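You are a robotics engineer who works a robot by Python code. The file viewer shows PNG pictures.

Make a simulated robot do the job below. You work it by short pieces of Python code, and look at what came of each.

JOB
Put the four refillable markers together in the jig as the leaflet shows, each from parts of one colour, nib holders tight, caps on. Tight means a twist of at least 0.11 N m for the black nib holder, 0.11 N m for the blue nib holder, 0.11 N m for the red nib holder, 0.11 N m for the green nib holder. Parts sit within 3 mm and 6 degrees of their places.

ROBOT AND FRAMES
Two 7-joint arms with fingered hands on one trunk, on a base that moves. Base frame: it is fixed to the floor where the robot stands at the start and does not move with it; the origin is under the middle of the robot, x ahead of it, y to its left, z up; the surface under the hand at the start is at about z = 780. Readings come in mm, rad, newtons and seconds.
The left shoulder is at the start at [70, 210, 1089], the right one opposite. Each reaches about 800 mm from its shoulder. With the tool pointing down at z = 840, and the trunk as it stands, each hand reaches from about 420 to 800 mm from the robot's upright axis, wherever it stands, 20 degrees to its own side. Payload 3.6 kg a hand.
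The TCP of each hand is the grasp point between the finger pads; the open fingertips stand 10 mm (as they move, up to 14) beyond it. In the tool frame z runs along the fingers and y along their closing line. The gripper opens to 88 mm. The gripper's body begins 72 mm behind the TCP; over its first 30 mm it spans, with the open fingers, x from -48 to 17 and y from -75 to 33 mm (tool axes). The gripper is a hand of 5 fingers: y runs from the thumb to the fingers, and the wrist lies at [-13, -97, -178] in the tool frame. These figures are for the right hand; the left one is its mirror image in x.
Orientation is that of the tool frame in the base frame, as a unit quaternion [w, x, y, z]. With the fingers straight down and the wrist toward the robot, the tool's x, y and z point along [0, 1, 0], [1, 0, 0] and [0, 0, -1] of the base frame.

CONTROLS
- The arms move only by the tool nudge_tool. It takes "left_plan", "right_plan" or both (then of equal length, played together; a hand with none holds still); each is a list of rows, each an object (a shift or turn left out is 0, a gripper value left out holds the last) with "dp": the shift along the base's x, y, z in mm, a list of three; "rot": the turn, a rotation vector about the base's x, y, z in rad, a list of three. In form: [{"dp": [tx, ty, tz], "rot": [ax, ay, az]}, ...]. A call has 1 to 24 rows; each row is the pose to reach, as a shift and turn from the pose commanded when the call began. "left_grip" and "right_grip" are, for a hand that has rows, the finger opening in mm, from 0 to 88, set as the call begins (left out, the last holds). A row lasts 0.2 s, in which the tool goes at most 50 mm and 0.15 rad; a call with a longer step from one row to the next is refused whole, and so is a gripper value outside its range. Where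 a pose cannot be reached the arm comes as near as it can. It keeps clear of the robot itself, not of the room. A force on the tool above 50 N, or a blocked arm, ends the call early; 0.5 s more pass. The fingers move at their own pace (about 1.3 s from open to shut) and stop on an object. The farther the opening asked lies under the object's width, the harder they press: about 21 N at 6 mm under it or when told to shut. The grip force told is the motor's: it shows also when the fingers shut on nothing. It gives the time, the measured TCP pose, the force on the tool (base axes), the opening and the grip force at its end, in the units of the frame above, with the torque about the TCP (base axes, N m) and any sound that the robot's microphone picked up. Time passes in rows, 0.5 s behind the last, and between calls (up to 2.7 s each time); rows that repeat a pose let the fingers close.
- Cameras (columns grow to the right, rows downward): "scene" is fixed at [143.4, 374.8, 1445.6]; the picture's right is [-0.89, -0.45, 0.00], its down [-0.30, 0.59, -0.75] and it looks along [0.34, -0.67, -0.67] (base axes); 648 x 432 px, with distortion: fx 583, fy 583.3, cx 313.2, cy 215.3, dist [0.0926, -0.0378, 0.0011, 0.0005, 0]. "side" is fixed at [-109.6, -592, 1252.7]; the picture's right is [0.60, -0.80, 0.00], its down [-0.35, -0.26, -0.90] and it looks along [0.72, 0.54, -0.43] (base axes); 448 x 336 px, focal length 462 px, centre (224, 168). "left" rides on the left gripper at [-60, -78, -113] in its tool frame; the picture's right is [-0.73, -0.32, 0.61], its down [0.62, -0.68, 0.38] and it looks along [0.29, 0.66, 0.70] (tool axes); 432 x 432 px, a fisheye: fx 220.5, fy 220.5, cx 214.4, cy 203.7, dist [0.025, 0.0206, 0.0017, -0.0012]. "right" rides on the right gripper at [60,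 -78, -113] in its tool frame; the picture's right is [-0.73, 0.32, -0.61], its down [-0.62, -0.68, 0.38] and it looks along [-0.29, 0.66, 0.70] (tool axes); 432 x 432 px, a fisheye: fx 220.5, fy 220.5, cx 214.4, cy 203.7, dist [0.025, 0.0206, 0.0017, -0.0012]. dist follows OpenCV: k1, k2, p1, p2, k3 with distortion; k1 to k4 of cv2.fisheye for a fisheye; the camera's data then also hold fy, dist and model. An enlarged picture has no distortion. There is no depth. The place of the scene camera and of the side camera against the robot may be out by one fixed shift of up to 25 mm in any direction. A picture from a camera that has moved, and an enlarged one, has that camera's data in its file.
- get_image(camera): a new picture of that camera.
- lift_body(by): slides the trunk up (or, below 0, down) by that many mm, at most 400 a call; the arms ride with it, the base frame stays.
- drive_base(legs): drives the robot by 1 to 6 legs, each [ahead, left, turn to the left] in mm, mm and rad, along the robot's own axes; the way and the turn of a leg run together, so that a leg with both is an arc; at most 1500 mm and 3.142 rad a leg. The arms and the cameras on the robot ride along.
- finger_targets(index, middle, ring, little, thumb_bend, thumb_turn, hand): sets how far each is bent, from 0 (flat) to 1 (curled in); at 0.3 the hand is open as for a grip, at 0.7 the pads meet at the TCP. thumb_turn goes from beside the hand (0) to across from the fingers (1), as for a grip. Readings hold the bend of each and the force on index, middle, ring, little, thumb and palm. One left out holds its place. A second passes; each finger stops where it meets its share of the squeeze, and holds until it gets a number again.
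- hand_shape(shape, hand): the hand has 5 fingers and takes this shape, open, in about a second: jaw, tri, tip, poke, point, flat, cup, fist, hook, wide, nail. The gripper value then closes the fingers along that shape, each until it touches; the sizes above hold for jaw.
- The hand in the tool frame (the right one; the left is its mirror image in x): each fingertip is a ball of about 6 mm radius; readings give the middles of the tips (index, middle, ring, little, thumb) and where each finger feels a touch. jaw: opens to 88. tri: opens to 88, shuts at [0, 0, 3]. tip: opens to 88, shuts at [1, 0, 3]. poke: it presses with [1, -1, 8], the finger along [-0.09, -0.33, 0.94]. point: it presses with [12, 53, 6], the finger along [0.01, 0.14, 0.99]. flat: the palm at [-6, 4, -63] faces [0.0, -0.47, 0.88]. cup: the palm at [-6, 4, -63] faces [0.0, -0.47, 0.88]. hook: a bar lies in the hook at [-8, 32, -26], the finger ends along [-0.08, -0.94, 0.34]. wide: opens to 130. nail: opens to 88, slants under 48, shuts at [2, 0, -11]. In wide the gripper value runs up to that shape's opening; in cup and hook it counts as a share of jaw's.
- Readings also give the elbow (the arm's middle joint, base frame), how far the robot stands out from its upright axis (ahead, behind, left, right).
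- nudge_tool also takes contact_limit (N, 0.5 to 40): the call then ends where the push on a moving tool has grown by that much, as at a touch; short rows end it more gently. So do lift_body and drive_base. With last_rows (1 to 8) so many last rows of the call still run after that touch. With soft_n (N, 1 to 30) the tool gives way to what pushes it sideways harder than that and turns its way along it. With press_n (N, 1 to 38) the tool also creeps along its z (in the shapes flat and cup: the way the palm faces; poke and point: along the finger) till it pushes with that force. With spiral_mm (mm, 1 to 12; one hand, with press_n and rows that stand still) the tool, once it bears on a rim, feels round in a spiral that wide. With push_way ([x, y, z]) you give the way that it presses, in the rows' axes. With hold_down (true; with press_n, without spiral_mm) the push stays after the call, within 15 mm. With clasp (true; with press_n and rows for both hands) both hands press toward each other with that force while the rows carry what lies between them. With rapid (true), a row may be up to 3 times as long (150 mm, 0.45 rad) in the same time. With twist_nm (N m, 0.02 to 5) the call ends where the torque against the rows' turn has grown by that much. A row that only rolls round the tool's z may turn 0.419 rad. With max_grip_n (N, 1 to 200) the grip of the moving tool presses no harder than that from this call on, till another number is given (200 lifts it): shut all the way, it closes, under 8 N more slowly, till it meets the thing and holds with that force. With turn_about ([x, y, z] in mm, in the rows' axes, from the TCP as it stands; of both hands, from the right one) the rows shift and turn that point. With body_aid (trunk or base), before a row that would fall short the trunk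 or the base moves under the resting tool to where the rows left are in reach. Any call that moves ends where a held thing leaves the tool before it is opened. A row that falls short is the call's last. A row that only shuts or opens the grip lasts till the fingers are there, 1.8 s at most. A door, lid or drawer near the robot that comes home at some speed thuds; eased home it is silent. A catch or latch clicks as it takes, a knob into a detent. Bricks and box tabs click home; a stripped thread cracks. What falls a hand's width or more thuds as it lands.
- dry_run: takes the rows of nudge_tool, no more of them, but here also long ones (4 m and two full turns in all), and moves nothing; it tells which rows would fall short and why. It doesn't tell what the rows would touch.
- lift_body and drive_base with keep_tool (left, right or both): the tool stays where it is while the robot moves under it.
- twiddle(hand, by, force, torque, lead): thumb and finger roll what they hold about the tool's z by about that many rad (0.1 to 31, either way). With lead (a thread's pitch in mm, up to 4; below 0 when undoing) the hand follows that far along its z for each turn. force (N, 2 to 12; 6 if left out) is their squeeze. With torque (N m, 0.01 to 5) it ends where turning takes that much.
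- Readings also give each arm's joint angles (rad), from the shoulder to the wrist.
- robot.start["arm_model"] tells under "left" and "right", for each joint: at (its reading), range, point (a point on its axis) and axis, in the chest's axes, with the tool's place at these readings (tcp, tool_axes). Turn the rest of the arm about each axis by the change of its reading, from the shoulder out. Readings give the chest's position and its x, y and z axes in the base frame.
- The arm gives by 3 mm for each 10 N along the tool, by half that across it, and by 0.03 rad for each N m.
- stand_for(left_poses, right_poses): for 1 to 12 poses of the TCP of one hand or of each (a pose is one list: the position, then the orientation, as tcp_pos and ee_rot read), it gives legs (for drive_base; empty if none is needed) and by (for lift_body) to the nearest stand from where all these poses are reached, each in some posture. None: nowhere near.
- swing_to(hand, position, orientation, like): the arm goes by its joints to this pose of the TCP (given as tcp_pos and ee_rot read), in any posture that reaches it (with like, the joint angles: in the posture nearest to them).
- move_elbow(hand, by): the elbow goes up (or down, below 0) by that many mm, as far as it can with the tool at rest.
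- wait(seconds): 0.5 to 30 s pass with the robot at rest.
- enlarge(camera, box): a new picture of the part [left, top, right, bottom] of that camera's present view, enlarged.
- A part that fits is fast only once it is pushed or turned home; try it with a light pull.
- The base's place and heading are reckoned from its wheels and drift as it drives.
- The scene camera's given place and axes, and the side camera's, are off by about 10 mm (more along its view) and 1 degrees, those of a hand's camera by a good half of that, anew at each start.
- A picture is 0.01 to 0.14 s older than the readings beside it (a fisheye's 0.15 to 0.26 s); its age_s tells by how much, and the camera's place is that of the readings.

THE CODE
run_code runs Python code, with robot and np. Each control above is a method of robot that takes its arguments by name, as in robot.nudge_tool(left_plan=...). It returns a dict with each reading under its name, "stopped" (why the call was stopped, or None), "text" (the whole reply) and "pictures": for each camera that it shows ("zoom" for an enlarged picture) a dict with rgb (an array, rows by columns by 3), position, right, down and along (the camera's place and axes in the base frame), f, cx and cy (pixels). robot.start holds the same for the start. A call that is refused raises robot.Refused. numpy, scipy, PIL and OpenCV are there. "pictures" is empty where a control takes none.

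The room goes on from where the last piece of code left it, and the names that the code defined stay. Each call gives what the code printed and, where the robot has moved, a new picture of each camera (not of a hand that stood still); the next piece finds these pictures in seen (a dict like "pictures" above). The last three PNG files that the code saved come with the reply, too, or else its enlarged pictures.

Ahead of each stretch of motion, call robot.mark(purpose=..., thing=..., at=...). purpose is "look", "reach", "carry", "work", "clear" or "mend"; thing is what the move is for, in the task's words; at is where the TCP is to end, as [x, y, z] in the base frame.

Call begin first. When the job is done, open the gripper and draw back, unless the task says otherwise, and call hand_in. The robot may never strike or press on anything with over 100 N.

Request:
begin()

```text
The code runs in /workdir/runs/start0.
time_s: 0.0
left_tcp_pos: [577.2, 67.0, 1089.8]
left_ee_rot: [-0.001, 0.707, 0.707, -0.001]
left_force: [0.4, 0.0, -0.5]
left_wrist_torque: [-0.01, 0.01, -0.02]
left_finger_gap: 87.6
left_grip_force: 0.0
left_shape: jaw
left_bend: [0.3, 0.3, 0.3, 0.3, 0.3, 0.97]
left_finger forces: [0.0, 0.0, 0.1, 0.1, 0.0, 0.0]
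left_fingertips: [[-4.8, 49.9, 1.5], [8.9, 49.7, 3.2], [23.0, 49.7, 0.2], [36.4, 48.5, -15.5], [0.2, -50.0, 1.3]]
left_joint angles: [2.042, 0.482, -1.651, 1.578, 1.412, -1.412, 1.115]
left_elbow: [327.8, 327.9, 1214.6]
right_tcp_pos: [451.8, -382.8, 987.5]
right_ee_rot: [0.0, 0.707, 0.707, 0.0]
right_force: [-0.2, -0.2, 0.2]
right_wrist_torque: [-0.02, -0.02, -0.03]
right_finger_gap: 87.5
right_grip_force: 0.0
right_shape: jaw
right_bend: [0.3, 0.3, 0.3, 0.3, 0.3, 0.97]
right_finger forces: [0.1, 0.0, 0.0, 0.0, 0.1, 0.1]
right_fingertips: [[5.4, 48.0, 1.7], [-8.9, 50.0, 3.1], [-23.8, 50.2, -0.8], [-36.1, 48.4, -15.8], [-1.0, -49.8, 1.3]]
right_joint angles: [0.044, 2.288, -0.246, 2.112, 1.791, -0.494, 0.555]
right_elbow: [89.3, -444.0, 1286.6]
trunk travel left (down, up): [-625.0, 315.0]
robot x, y, heading: [3.5, -0.7, -0.003]
stands out: [641.0, 267.0, 391.0, 521.0]
chest position: [2.5, -1.5, 1090.1]
chest axes: [[1.0, 0.0, -0.0024], [0.0, 1.0, 0.0009], [0.0024, -0.0009, 1.0]]
at 0 s; pictures: scene, right, left, side
```

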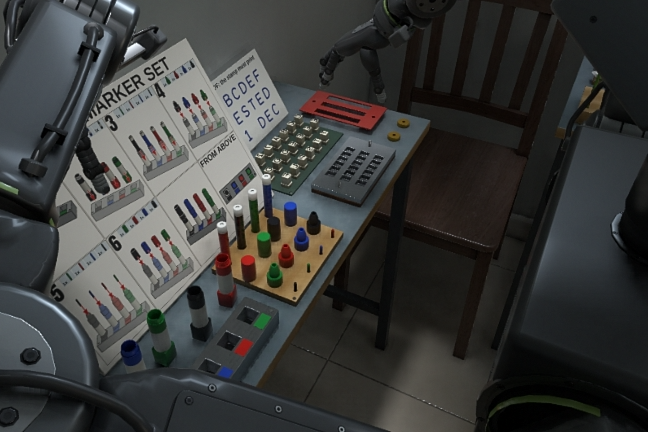

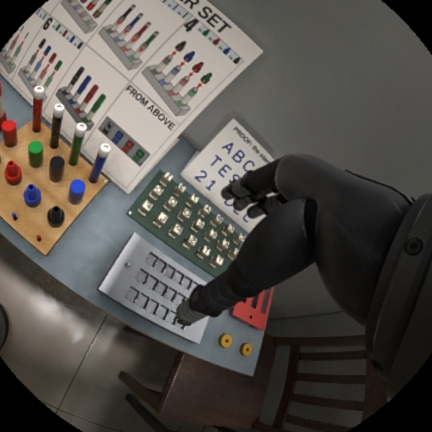

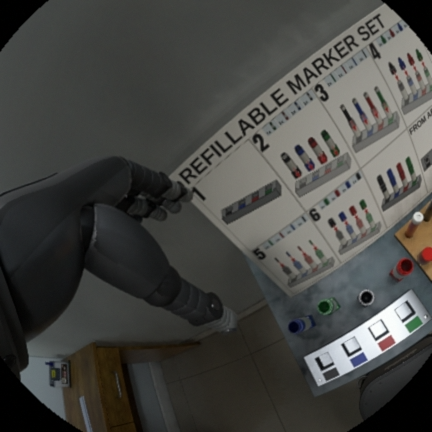

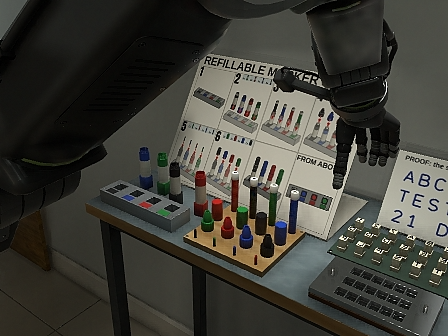

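```python
import json, os
print(robot.start.keys())
for k,v in robot.start['pictures'].items():
    print(k, {a:(b if a!='rgb' else b.shape) for a,b in v.items()})
print(robot.start['arm_model'])
from PIL import Image
def zoom(cam, box, name=None):
    r = robot.enlarge(camera=cam, box=box)
    p = r['pictures']['zoom']
    if name: Image.fromarray(p['rgb']).save(name)
    return p
z1=zoom('side',[170,45,345,215],'a.png')
z2=zoom('side',[90,135,310,285],'b.png')
z3=zoom('left',[170,30,432,300],'c.png')
print(z1['rgb'].shape, {a:b for a,b in z1.items() if a!='rgb'})
```

```text
dict_keys(['stopped', 'text', 'time_s', 'left_tcp_pos', 'left_ee_rot', 'left_force', 'left_wrist_torque', 'left_finger_gap', 'left_grip_force', 'left_shape', 'left_bend', 'left_finger forces', 'left_fingertips', 'left_joint angles', 'left_elbow', 'right_tcp_pos', 'right_ee_rot', 'right_force', 'right_wrist_torque', 'right_finger_gap', 'right_grip_force', 'right_shape', 'right_bend', 'right_finger forces', 'right_fingertips', 'right_joint angles', 'right_elbow', 'trunk travel left (down, up)', 'robot x, y, heading', 'stands out', 'chest position', 'chest axes', 'pictures', 'arm_model'])
scene {'position': array([ 143.4,  374.8, 1445.6]), 'right': array([-0.8927, -0.4506,  0.    ]), 'down': array([-0.3003,  0.5949, -0.7456]), 'along': array([ 0.336 , -0.6656, -0.6663]), 'f': 583.0, 'cx': 313.2, 'cy': 215.3, 'fy': 583.3, 'dist': array([ 0.0926, -0.0378,  0.0011,  0.0005,  0.    ]), 'model': 'radial', 'age_s': 0.042, 'rgb': (432, 648, 3)}
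right {'position': array([ 375.1, -323.3, 1100.8]), 'right': array([ 0.3227, -0.7274,  0.6055]), 'down': array([-0.6816, -0.6225, -0.3847]), 'along': array([ 0.6569, -0.2886, -0.6967]), 'f': 220.5, 'cx': 214.4, 'cy': 203.7, 'fy': 220.5, 'dist': array([ 0.025 ,  0.0206,  0.0017, -0.0012]), 'model': 'fisheye', 'age_s': 0.221, 'rgb': (432, 432, 3)}
left {'position': array([ 499.6,    7.4, 1204.6]), 'right': array([-0.3235, -0.7252, -0.6078]), 'down': array([-0.6815,  0.6242, -0.3821]), 'along': array([ 0.6564,  0.2906, -0.6962]), 'f': 220.5, 'cx': 214.4, 'cy': 203.7, 'fy': 220.5, 'dist': array([ 0.025 ,  0.0206,  0.0017, -0.0012]), 'model': 'fisheye', 'age_s': 0.189, 'rgb': (432, 432, 3)}
side {'position': array([-109.6, -592. , 1252.7]), 'right': array([ 0.6032, -0.7976,  0.    ]), 'down': array([-0.3451, -0.261 , -0.9016]), 'along': array([ 0.7191,  0.5438, -0.4327]), 'f': 461.6, 'cx': 224.0, 'cy': 168.0, 'age_s': 0.027, 'rgb': (336, 448, 3)}
{'left': {'at': [2.04186, 0.48101, -1.65038, 1.57708, 1.4118, -1.41215, 1.11509], 'range': [[-1.15192, 2.96706], [-0.40143, 2.56563], [-2.56563, 2.56563], [0.03491, 2.51327], [-2.86234, 2.86234], [-1.41372, 1.41372], [-3.00197, 3.00197]], 'point': [[67.3, 143.4, 0.2], [67.3, 211.3, 0.1], [139.9, 253.9, 37.3], [322.4, 327.6, 128.1], [386.6, 258.3, 152.7], [474.1, 82.8, 180.0], [507.3, 82.7, 136.2]], 'axis': [[0.0, -1.0, 0.0009], [-0.456, 0.0008, 0.89], [-0.789, -0.463, -0.4038], [0.4218, 0.0696, -0.904], [-0.4417, 0.8865, -0.1379], [-0.715, -0.4407, -0.5428], [-0.6049, 0.0006, 0.7963]], 'slides': [False, False, False, False, False, False, False], 'tcp': [571.6, 70.0, 2.6], 'tool_axes': [[-0.0001, 1.0, -0.0009], [1.0, 0.0001, 0.0039], [0.0039, -0.0009, -1.0]]}, 'right': {'at': [0.04328, 2.28882, -0.24609, 2.11115, 1.79018, -0.49428, 0.55536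], 'range': [[-1.15192, 2.96706], [-0.40143, 2.56563], [-2.56563, 2.56563], [0.03491, 2.51327], [-2.86234, 2.86234], [-1.41372, 1.41372], [-3.00197, 3.00197]], 'point': [[67.3, -141.3, 0.4], [67.3, -209.3, 0.5], [64.6, -278.5, 61.1], [86.5, -444.8, 198.3], [180.0, -442.7, 170.0], [349.0, -393.3, 79.4], [382.2, -393.3, 35.6]], 'axis': [[0.0, -1.0, 0.0009], [-0.999, 0.0, -0.0458], [-0.0301, -0.7524, 0.658], [0.2099, 0.6388, 0.7402], [0.8535, 0.2495, -0.4575], [0.4198, -0.8493, 0.32], [0.6049, -0.001, -0.7963]], 'slides': [False, False, False, False, False, False, False], 'tcp': [446.5, -380.9, -98.0], 'tool_axes': [[0.0, 1.0, -0.0013], [1.0, 0.0, 0.0038], [0.0038, -0.0013, -1.0]]}}
(336, 448, 3) {'position': array([-109.6, -592. , 1252.7]), 'right': array([ 0.6032, -0.7976,  0.    ]), 'down': array([-0.3451, -0.261 , -0.9016]), 'along': array([ 0.7191,  0.5438, -0.4327]), 'f': 912.3, 'cx': 157.8, 'cy': 243.1, 'age_s': 0.027}
at 0 s; pictures: a.png, b.png, c.png
```

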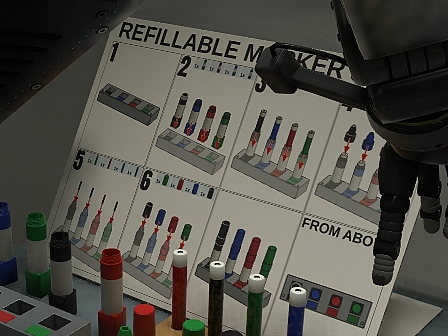

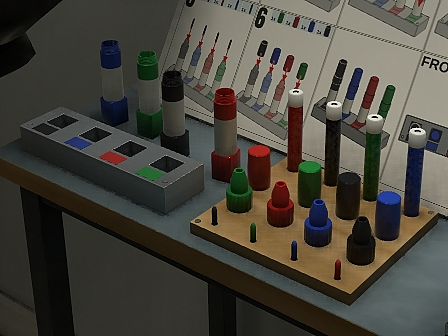

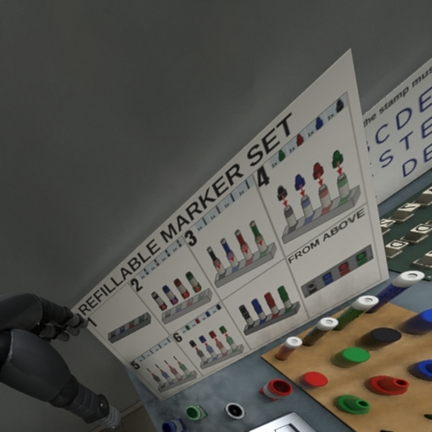

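```python
def up(p,name,s=2):
    im=Image.fromarray(p['rgb']); im=im.resize((im.width*s,im.height*s),Image.LANCZOS); im.save(name)
up(zoom('left',[255,85,355,200]),'a.png')
up(zoom('left',[320,45,410,165]),'b.png')
up(zoom('left',[250,165,400,295]),'c.png')
```

```text
at 0 s; pictures: a.png, b.png, c.png
```

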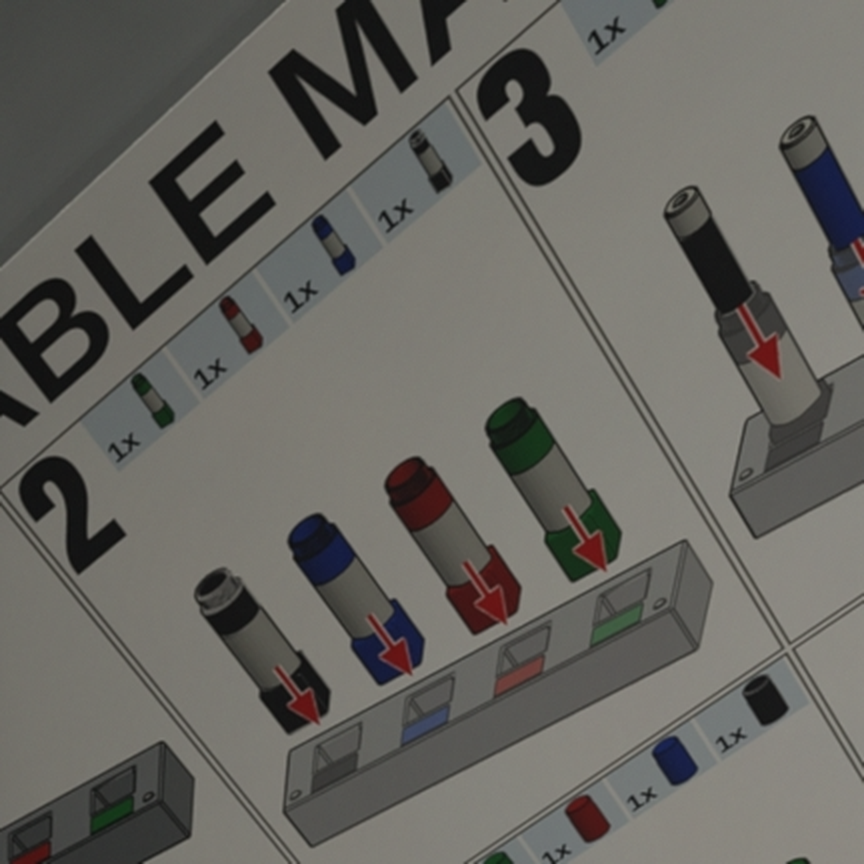

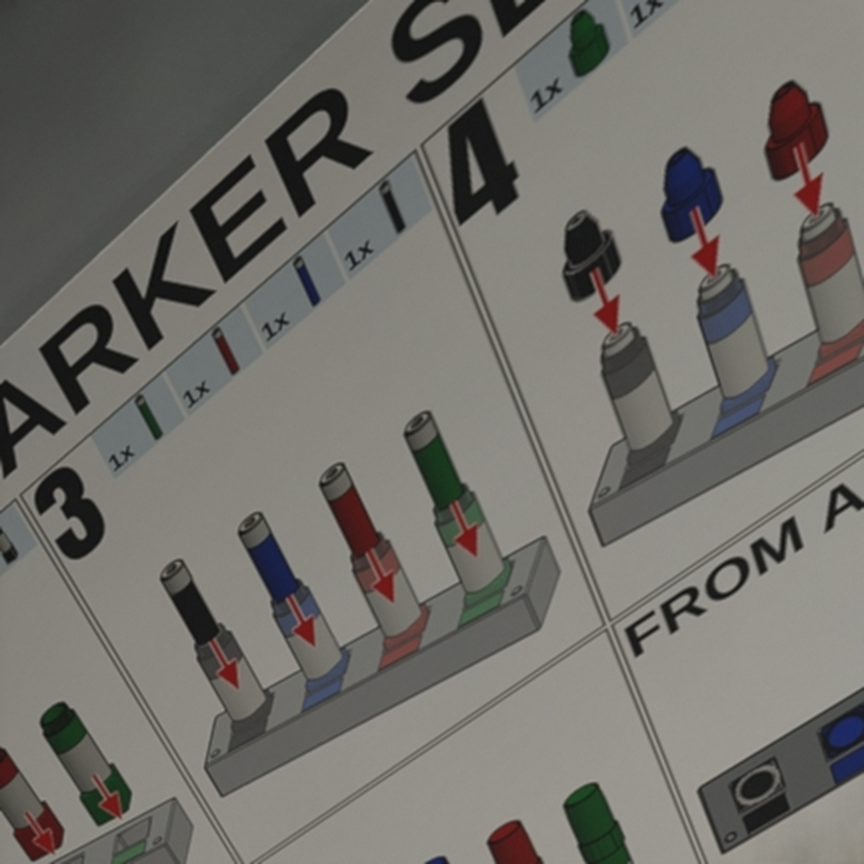

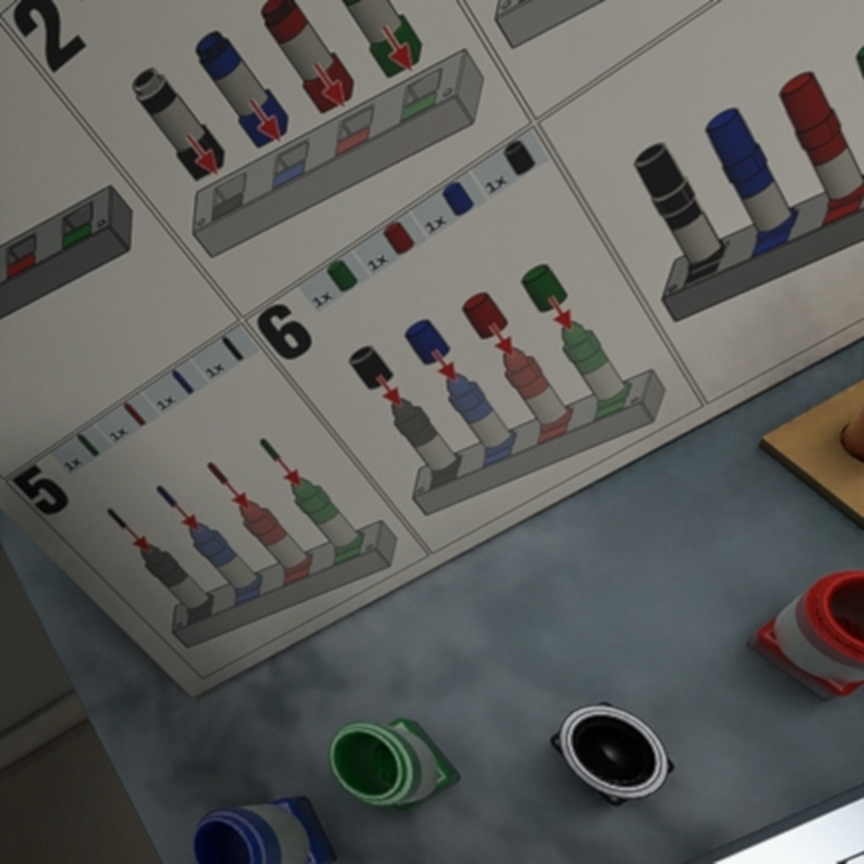

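```python
up(zoom('scene',[115,55,245,185]),'a.png')
up(zoom('scene',[40,200,210,350]),'b.png')
up(zoom('right',[130,15,250,125]),'c.png')
```

```text
at 0 s; pictures: a.png, b.png, c.png
```

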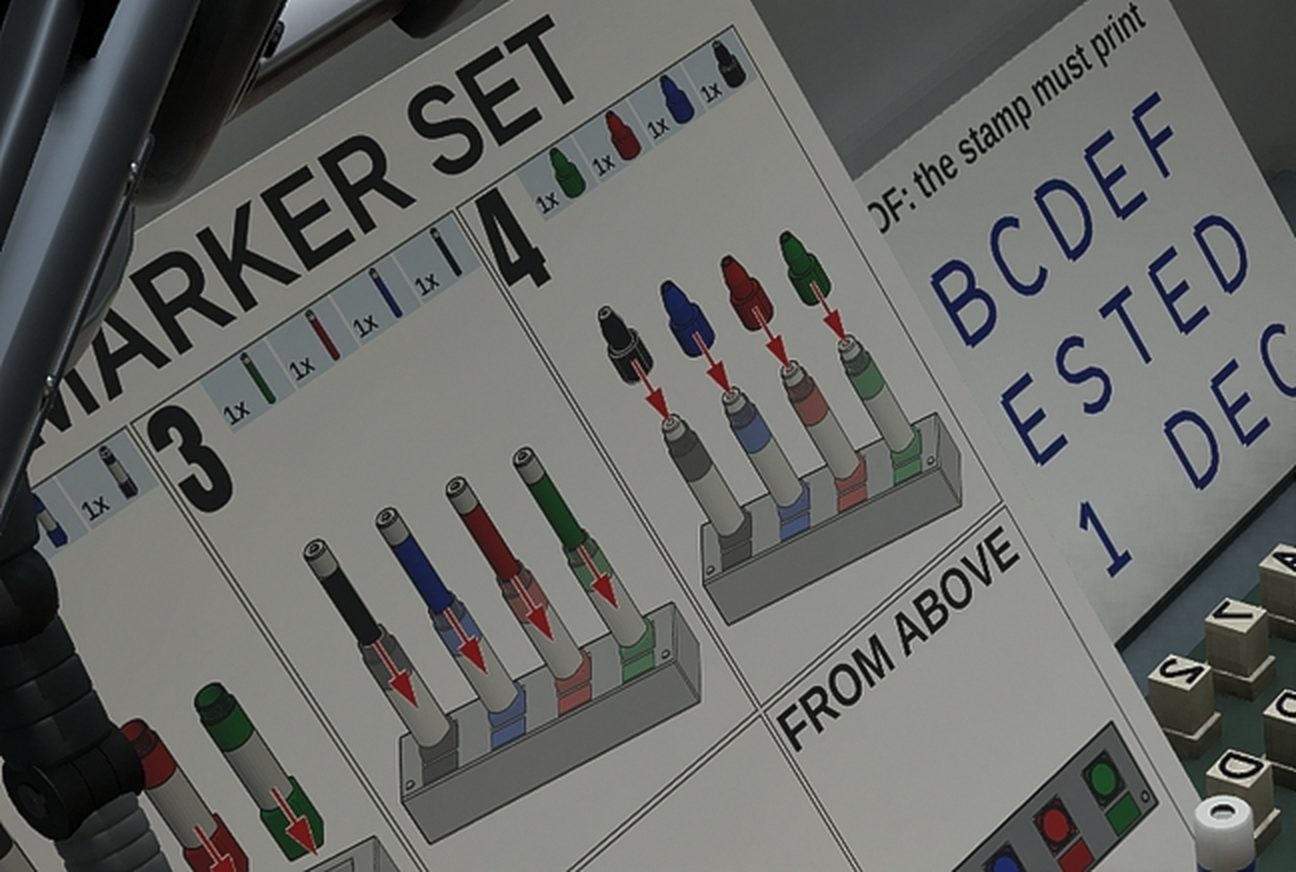

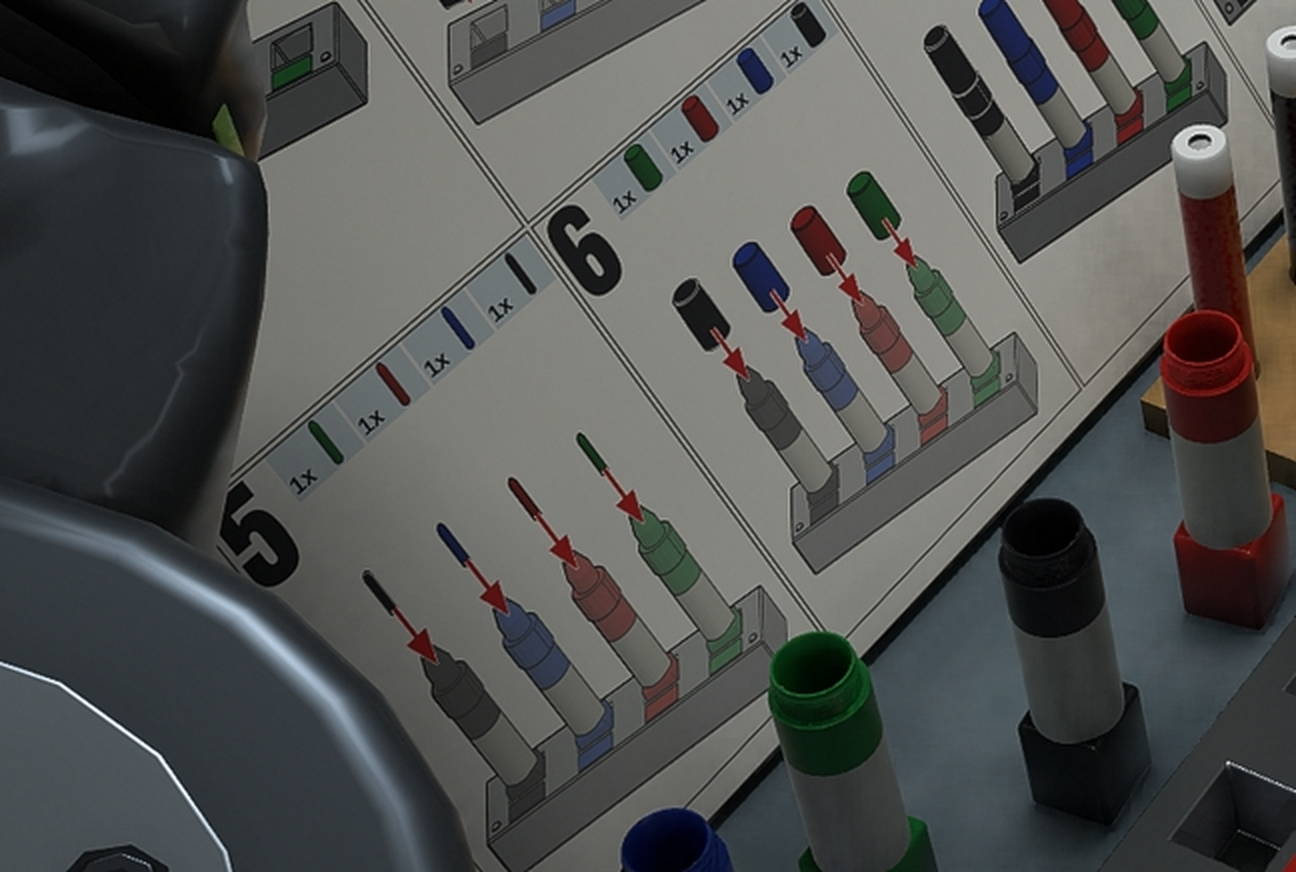

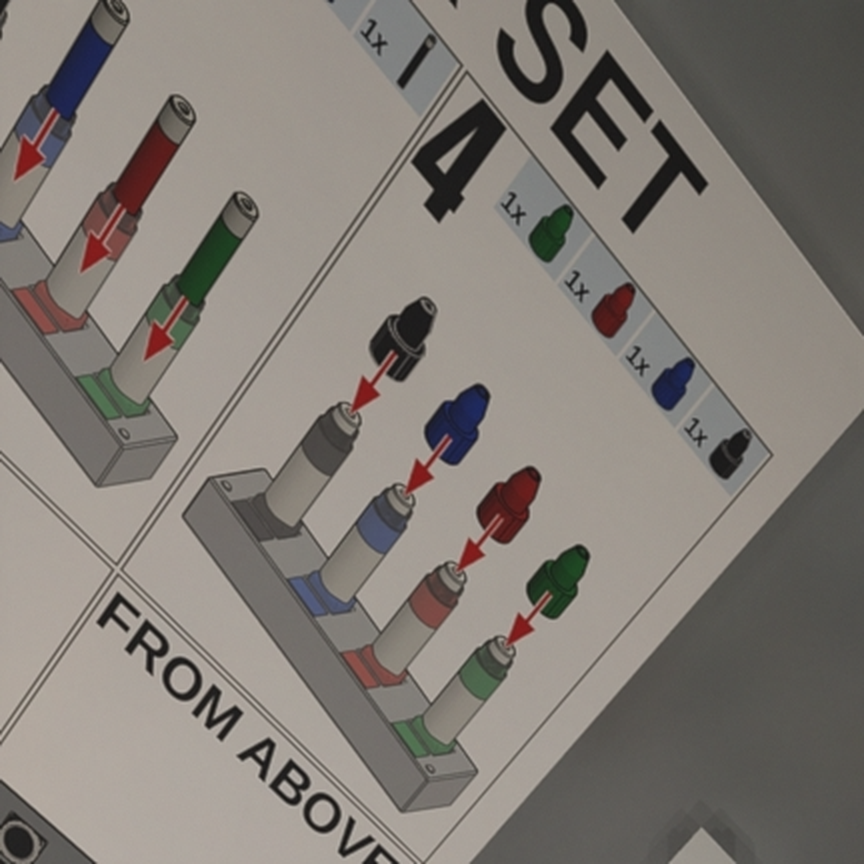

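```python
Z={}
Z['sc_board']=zoom('scene',[205,165,355,310]); up(Z['sc_board'],'a.png')
Z['sc_jig']=zoom('scene',[110,245,290,385]); up(Z['sc_jig'],'b.png')
Z['l_jig']=zoom('left',[280,255,432,400]); up(Z['l_jig'],'c.png')
```

```text
at 0 s; pictures: a.png, b.png, c.png
```

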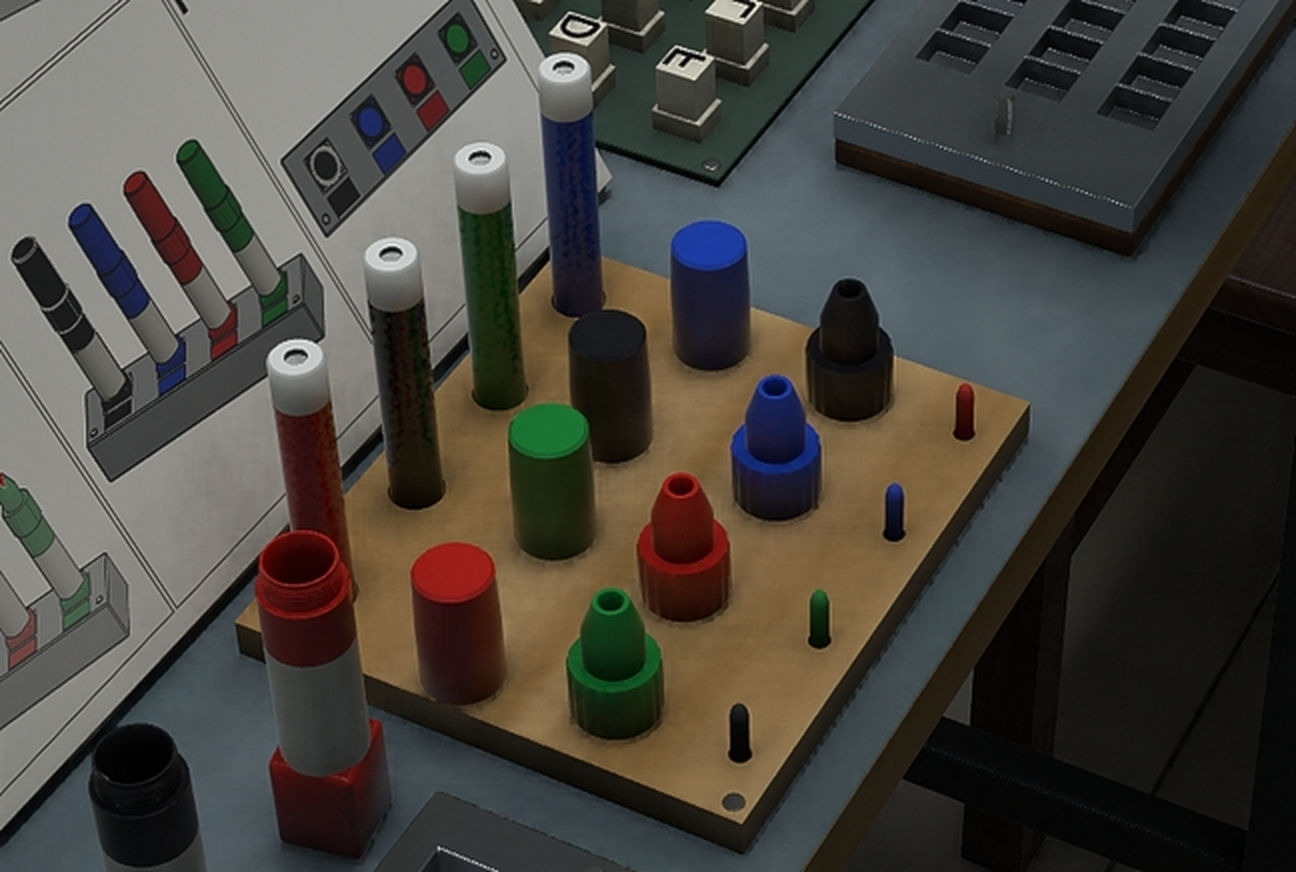

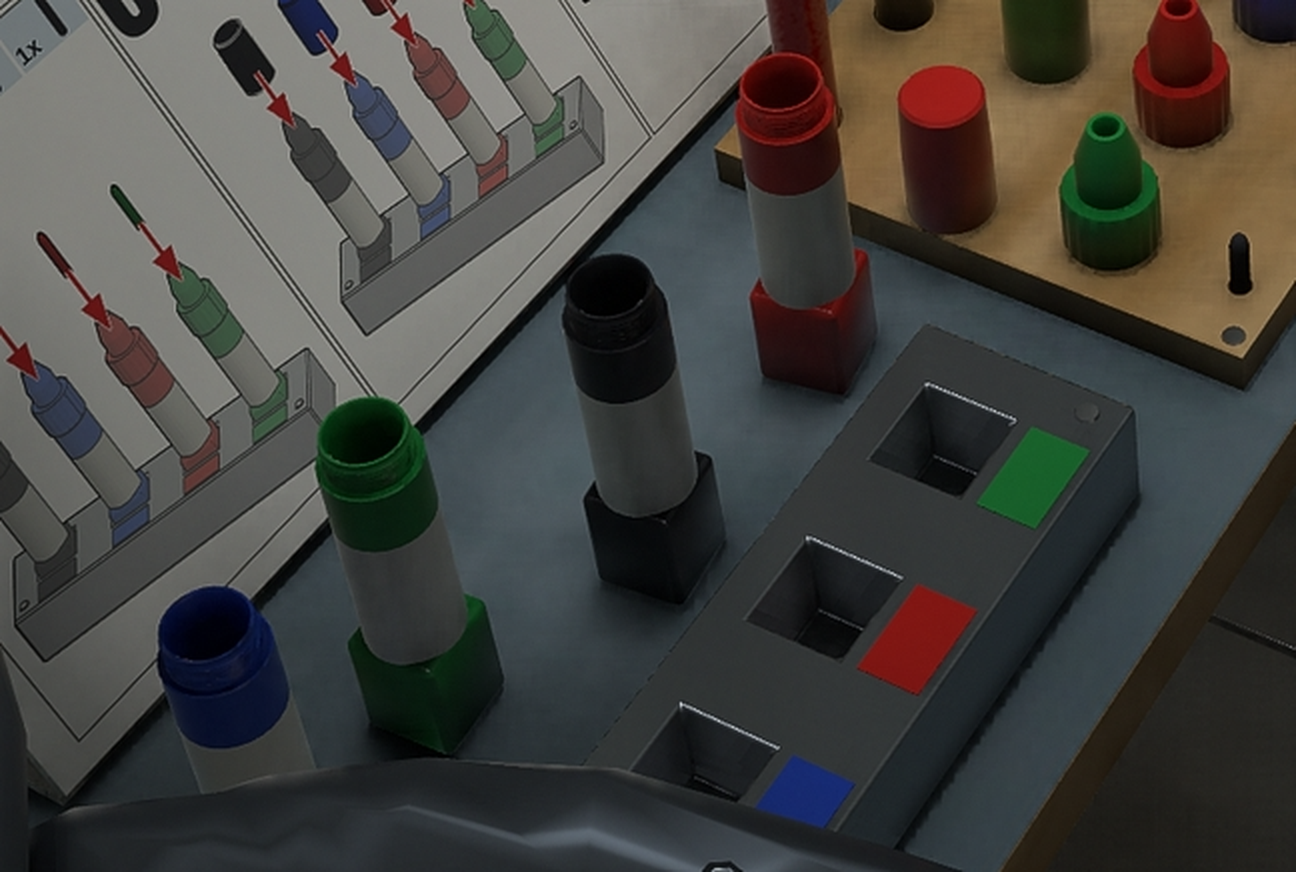

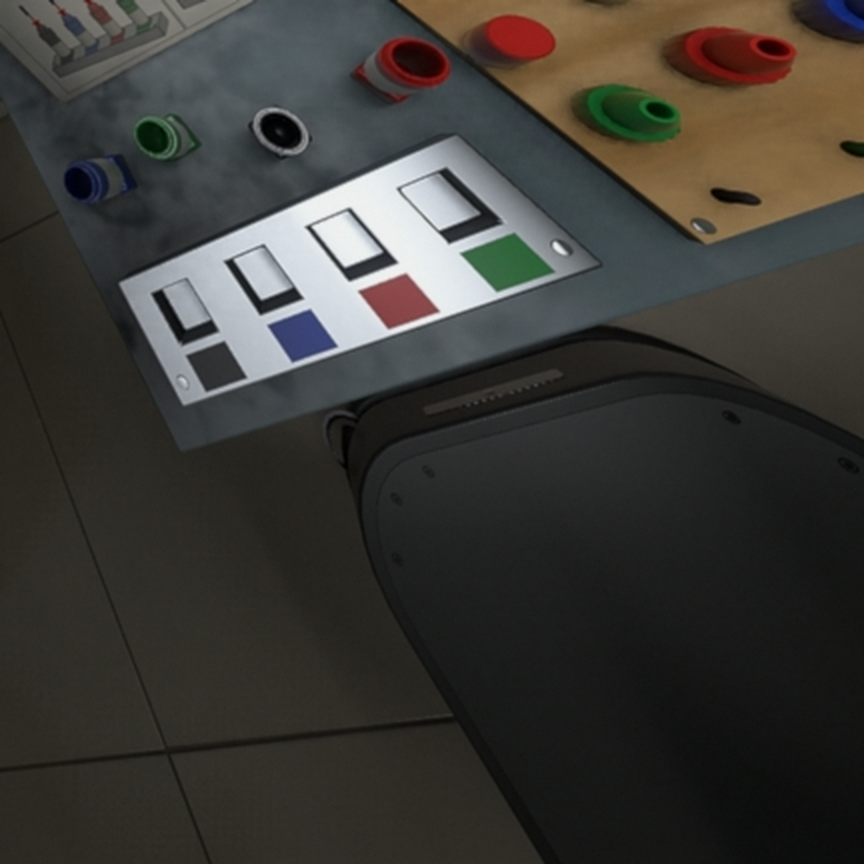

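```python
Z['sd_board']=zoom('side',[180,165,305,280]); up(Z['sd_board'],'a.png',3)
Z['sd_jig']=zoom('side',[95,140,215,235]); up(Z['sd_jig'],'b.png',3)
Z['r_board']=zoom('right',[0,80,130,260]); up(Z['r_board'],'c.png',2)
```

```text
at 0 s; pictures: a.png, b.png, c.png
```

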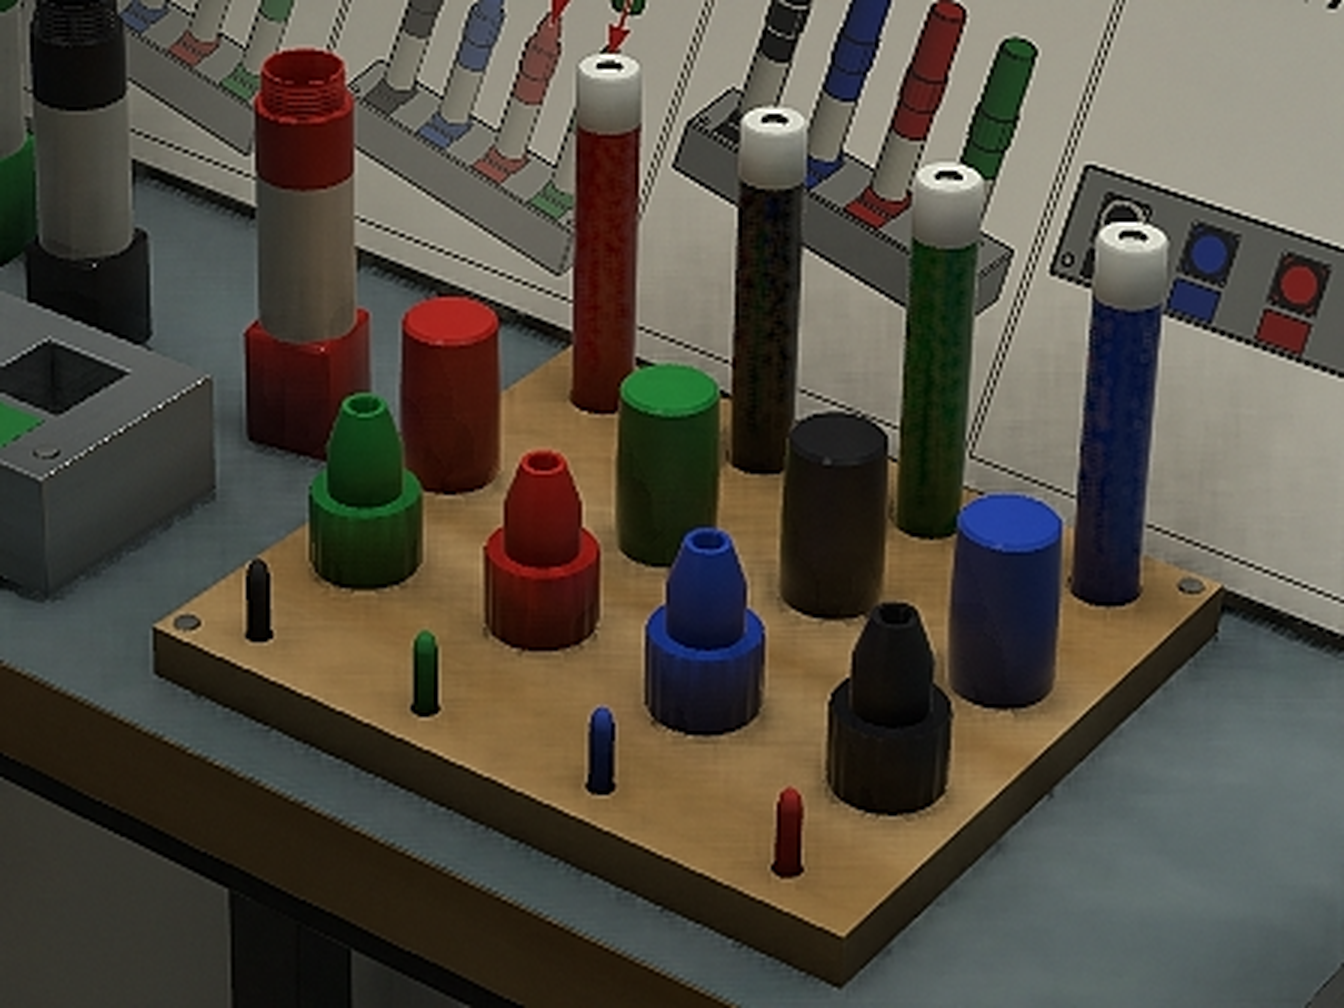

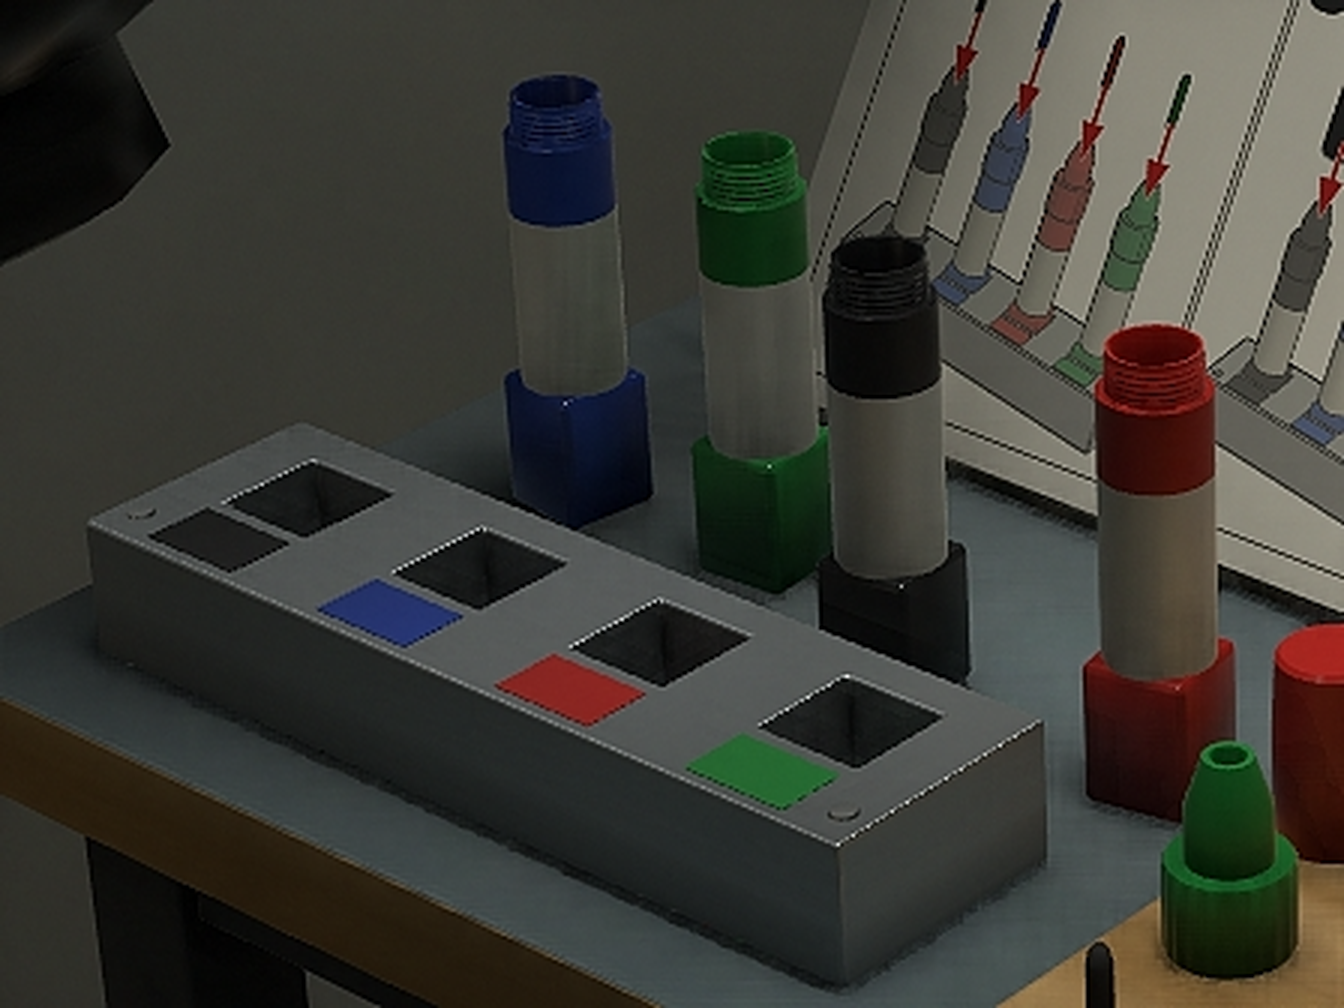

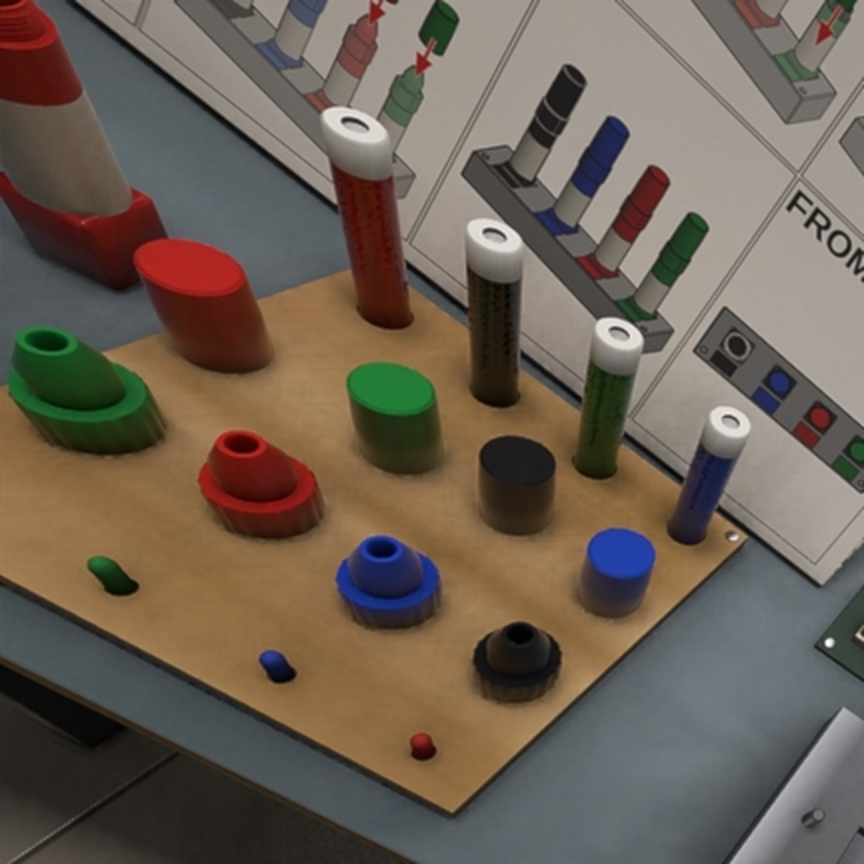

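```python
from scipy.spatial.transform import Rotation as Rot
from scipy.optimize import least_squares
import cv2
np.set_printoptions(precision=2,suppress=True,linewidth=160)
for k,v in Z.items(): print(k,{a:(b if a!='rgb' else b.shape) for a,b in v.items()})
def ray(p,u,v):
    d=np.array(p['right'])*(u-p['cx'])/p['f']+np.array(p['down'])*(v-p['cy'])/p.get('fy',p['f'])+np.array(p['along'])
    return np.array(p['position'],float), d/np.linalg.norm(d)
def tri(rs):
    A=np.zeros((3,3));b=np.zeros(3)
    for o,d in rs:
        M=np.eye(3)-np.outer(d,d);A+=M;b+=M@o
    X=np.linalg.solve(A,b)
    return X,[np.linalg.norm(np.cross(X-o,d)) for o,d in rs]
OBS={
'sc_board':(2,{'res_r':(296,356),'res_k':(391,253),'res_g':(480,157),'res_b':(564,68),'cap_r':(453,571),'cap_g':(549,430),'cap_k':(608,335),'cap_b':(708,245),
 'hol_g':(610,601),'hol_r':(680,485),'hol_b':(774,386),'hol_k':(849,289),'nb_k':(739,756),'nb_g':(820,641),'nb_b':(894,534),'nb_r':(964,433),
 'B_nl':(746,823),'B_nr':(1029,403),'B_fl':(236,624),'B_s1':(734,802),'bar_r':(299,559),'bar_k':(135,753)}),
'sd_board':(3,{'res_r':(609,66),'res_k':(774,120),'res_g':(949,177),'res_b':(1132,236),'cap_r':(450,320),'cap_g':(669,389),'cap_k':(838,438),'cap_b':(1009,522),
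 'hol_g':(365,404),'hol_r':(542,461),'hol_b':(708,540),'hol_k':(896,612),'nb_k':(259,635),'nb_g':(425,709),'nb_b':(601,788),'nb_r':(788,869),
 'B_nl':(154,626),'B_nr':(845,936),'B_fr':(1224,590),'B_s1':(187,622),'B_s2':(1191,585),'bar_r':(303,68)}),
'r_board':(2,{'res_r':(355,125),'res_k':(494,235),'res_g':(618,333),'res_b':(729,421),'cap_r':(190,265),'cap_g':(391,388),'cap_k':(517,461),'cap_b':(621,553),
 'hol_g':(42,341),'hol_r':(239,444),'hol_b':(381,548),'hol_k':(519,634),'nb_g':(121,585),'nb_b':(281,673),'nb_r':(423,750),'B_nr':(454,813),'B_fr':(747,538),'B_s2':(732,537)}),
'sc_jig':(2,{'bar_r':(782,82),'bar_k':(610,287),'bar_g':(365,434),'bar_b':(206,625),'cap_r':(942,96),'hol_g':(1105,125),'nb_k':(1240,288),'B_s1':(1234,335),'B_nl':(1245,359),
 'J_fr':(927,323),'J_nr':(1133,405),'J_s2':(1087,412),
 'g_fr':(928,383),'g_nr':(1018,421),'g_nl':(961,497),'g_fl':(868,457),'r_fr':(808,537),'r_nr':(904,577),'r_nl':(840,660),'r_fl':(745,620),'b_fr':(681,703),'b_nr':(781,747),
 'Lg_fr':(1036,428),'Lg_nr':(1089,450),'Lg_nl':(1035,528),'Lg_fl':(978,504),'Lr_fr':(920,585),'Lr_nr':(976,609),'Lr_nl':(917,694),'Lr_fl':(858,668),'Lb_fr':(796,756),'Lb_nr':(854,782)}),
'sd_jig':(3,{'bar_b':(555,92),'bar_g':(748,151),'bar_k':(879,256),'bar_r':(1155,346),'hol_g':(1229,755),'J_fl':(302,421),'J_nl':(88,523),'J_nr':(838,846),'J_fr':(1044,720),'J_s1':(141,513),'J_s2':(844,813),
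 'k_fl':(314,459),'k_fr':(394,494),'k_nr':(303,537),'k_nl':(221,503),'b_fl':(484,527),'b_fr':(568,564),'b_nr':(479,610),'b_nl':(393,573),'r_fl':(660,598),'r_fr':(752,637),'r_nr':(661,687),'r_nl':(570,648),'g_fl':(847,674),'g_fr':(944,716),'g_nr':(855,768),'g_nl':(758,725),
 'Lg_fl':(746,734),'Lg_fr':(838,775),'Lg_nr':(783,809),'Lg_nl':(688,768),'Lr_fl':(556,655),'Lr_fr':(646,694),'Lr_nr':(588,726),'Lr_nl':(497,686),'Lb_fl':(378,579),'Lb_fr':(463,617),'Lb_nr':(405,646),'Lb_nl':(319,609)}),
'l_jig':(2,{'bar_b':(83,182),'bar_g':(155,136),'bar_k':(280,131),'bar_r':(418,63),'cap_r':(520,38),'hol_g':(658,110),'hol_r':(772,47),'B_s1':(703,226),'B_nl':(706,243),'J_fl':(119,282),'J_nl':(185,405),'J_nr':(602,265),'J_fr':(455,135),'J_s1':(182,382),'J_s2':(561,247),
 'k_fl':(152,291),'k_fr':(191,277),'k_nr':(219,332),'k_nl':(180,346),'b_fl':(225,261),'b_fr':(266,244),'b_nr':(302,299),'b_nl':(259,315),'r_fl':(305,227),'r_fr':(351,208),'r_nr':(397,263),'r_nl':(349,281),'g_fl':(398,188),'g_fr':(448,167),'g_nr':(503,223),'g_nl':(449,243),
 'Lg_fl':(462,252),'Lg_fr':(514,233),'Lg_nr':(554,272),'Lg_nl':(499,291),'Lr_fl':(359,290),'Lr_fr':(405,273),'Lr_nr':(439,311),'Lr_nl':(391,329),'Lb_fl':(269,324),'Lb_fr':(311,308),'Lb_nr':(337,345),'Lb_nl':(294,361)}),
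}
names=sorted({n for s,o in OBS.values() for n in o})
def px(s,uv): return ((uv[0]+0.5)/s-0.5,(uv[1]+0.5)/s-0.5)
P0={}
for n in names:
    rs=[ray(Z[k],*px(s,o[n])) for k,(s,o) in OBS.items() if n in o]
    if len({tuple(r[0]) for r in rs})>1:
        X,e=tri(rs);P0[n]=X;print(n,X,np.array(e))
```

```text
sc_board {'position': array([ 143.4,  374.8, 1445.6]), 'right': array([-0.89, -0.45,  0.  ]), 'down': array([-0.3 ,  0.59, -0.75]), 'along': array([ 0.34, -0.67, -0.67]), 'f': 1759.2, 'cx': 423.7, 'cy': 151.5, 'age_s': 0.042, 'rgb': (436, 648, 3)}
sc_jig {'position': array([ 143.4,  374.8, 1445.6]), 'right': array([-0.89, -0.45,  0.  ]), 'down': array([-0.3 ,  0.59, -0.75]), 'along': array([ 0.34, -0.67, -0.67]), 'f': 1831.2, 'cx': 676.0, 'cy': -92.1, 'age_s': 0.042, 'rgb': (436, 648, 3)}
l_jig {'position': array([ 499.6,    7.4, 1204.6]), 'right': array([-0.32, -0.73, -0.61]), 'down': array([-0.68,  0.62, -0.38]), 'along': array([ 0.66,  0.29, -0.7 ]), 'f': 227.3, 'cx': -55.5, 'cy': -55.5, 'age_s': 0.189, 'rgb': (432, 432, 3)}
sd_board {'position': array([-109.6, -592. , 1252.7]), 'right': array([ 0.6, -0.8,  0. ]), 'down': array([-0.35, -0.26, -0.9 ]), 'along': array([ 0.72,  0.54, -0.43]), 'f': 1348.6, 'cx': 169.9, 'cy': 8.8, 'age_s': 0.027, 'rgb': (336, 448, 3)}
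sd_jig {'position': array([-109.6, -592. , 1252.7]), 'right': array([ 0.6, -0.8,  0. ]), 'down': array([-0.35, -0.26, -0.9 ]), 'along': array([ 0.72,  0.54, -0.43]), 'f': 1632.5, 'cx': 468.0, 'cy': 99.0, 'age_s': 0.027, 'rgb': (336, 448, 3)}
r_board {'position': array([ 375.1, -323.3, 1100.8]), 'right': array([ 0.32, -0.73,  0.61]), 'down': array([-0.68, -0.62, -0.38]), 'along': array([ 0.66, -0.29, -0.7 ]), 'f': 341.0, 'cx': 550.5, 'cy': 306.7, 'age_s': 0.221, 'rgb': (432, 432, 3)}
B_fr [ 573.42 -268.58  761.87] [1.02 1.02]
B_nl [ 411.08 -105.14  780.39] [4.66 5.7  4.43 6.69]
B_nr [ 412.47 -274.71  777.4 ] [4.56 3.66 3.47]
B_s1 [ 416.36 -109.74  780.72] [4.75 5.95 4.78 6.85]
B_s2 [ 567.06 -263.87  764.68] [0.9 0.9]
J_fl [474.33 146.68 788.46] [6.71 6.71]
J_fr [473.75 -66.39 795.77] [7.07 4.43 6.49]
J_nl [416.08 144.47 790.75] [7.34 7.34]
J_nr [417.7  -66.73 797.36] [7.48 5.1  6.81]
J_s1 [424.89 139.19 790.87] [7.5 7.5]
J_s2 [426.26 -60.38 797.38] [7.21 4.91 6.51]
Lb_fl [433.86  77.26 791.22] [5.84 5.84]
Lb_fr [434.56  47.31 799.25] [8.02 7.   9.02]
Lb_nl [418.34  76.88 791.77] [5.98 5.98]
Lb_nr [419.93  47.47 799.85] [8.25 7.32 9.25]
Lg_fl [435.15 -27.27 797.67] [6.93 5.08 6.78]
Lg_fr [434.77 -50.86 797.48] [6.98 4.79 6.6 ]
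Lg_nl [420.09 -27.2  798.02] [7.21 5.4  7.08]
Lg_nr [420.2  -50.74 797.9 ] [7.4  5.26 7.12]
Lr_fl [434.95  22.3  798.59] [7.64 6.3  8.14]
Lr_fr [434.85  -1.45 798.2 ] [7.74 6.04 8.23]
Lr_nl [419.69  22.15 799.21] [7.76 6.51 8.16]
Lr_nr [420.02  -1.56 798.71] [7.97 6.31 8.19]
b_fl [463.67  78.99 789.04] [5.5 5.5]
b_fr [463.17  47.18 798.34] [8.34 6.86 8.42]
b_nl [438.56  79.06 789.97] [6.35 6.35]
b_nr [438.61  47.57 799.24] [8.42 7.37 9.76]
bar_b [523.26 107.   863.15] [7.53 7.57 9.08]
bar_g [526.87  55.39 861.02] [7.4  6.21 8.04]
bar_k [505.34  -0.96 862.92] [5.14 4.57 7.09 8.37]
bar_r [506.84 -68.98 859.43] [5.52 3.78 5.52 3.53 6.78]
cap_b [ 502.89 -254.03  815.41] [3.89 4.76 3.86]
cap_g [ 502.96 -169.79  817.74] [3.96 6.2  5.05]
cap_k [ 508.32 -209.    816.69] [3.85 5.53 4.64]
cap_r [ 497.51 -114.36  819.95] [3.84 8.06 4.81 3.53 3.67]
g_fl [463.79 -26.58 797.16] [7.48 5.19 6.73]
g_fr [463.62 -51.48 796.37] [7.03 4.61 5.9 ]
g_nl [439.28 -26.38 797.71] [7.44 5.4  7.27]
g_nr [439.19 -50.86 797.05] [7.28 4.99 6.81]
hol_b [ 458.61 -210.41  817.66] [4.3  5.41 4.5 ]
hol_g [ 457.19 -123.83  818.41] [5.11 5.45 6.75 5.29 5.66 3.92]
hol_k [ 459.25 -254.26  816.77] [3.94 4.35 3.76]
hol_r [ 461.19 -166.37  819.02] [4.87 6.18 4.54 1.66]
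k_fl [463.84 129.83 788.86] [5.84 5.84]
k_fr [462.51 103.13 789.4 ] [4.99 4.99]
k_nl [438.16 130.01 790.04] [6.98 6.98]
k_nr [437.86 104.62 790.28] [6.57 6.57]
nb_b [ 422.64 -210.6   778.85] [4.9 5.5 4.8]
nb_g [ 422.1  -166.9   780.07] [4.86 6.16 5.24]
nb_k [ 425.16 -127.1   777.6 ] [3.04 5.83 2.79]
nb_r [ 423.25 -254.45  778.06] [4.67 4.65 4.2 ]
r_fl [463.64  23.38 797.83] [8.   6.35 8.52]
r_fr [463.63  -1.77 797.24] [7.77 5.73 7.48]
r_nl [439.14  22.9  798.47] [8.19 6.71 8.67]
r_nr [438.91  -1.63 798.01] [7.93 6.08 8.13]
res_b [ 546.69 -253.91  862.3 ] [3.01 5.3  4.73]
res_g [ 545.86 -210.39  863.36] [3.21 6.18 5.29]
res_k [ 544.88 -166.9   864.42] [3.26 6.73 5.53]
res_r [ 544.09 -123.63  865.28] [3.26 7.14 5.74]
at 0 s; pictures: none, as the robot has not moved
```

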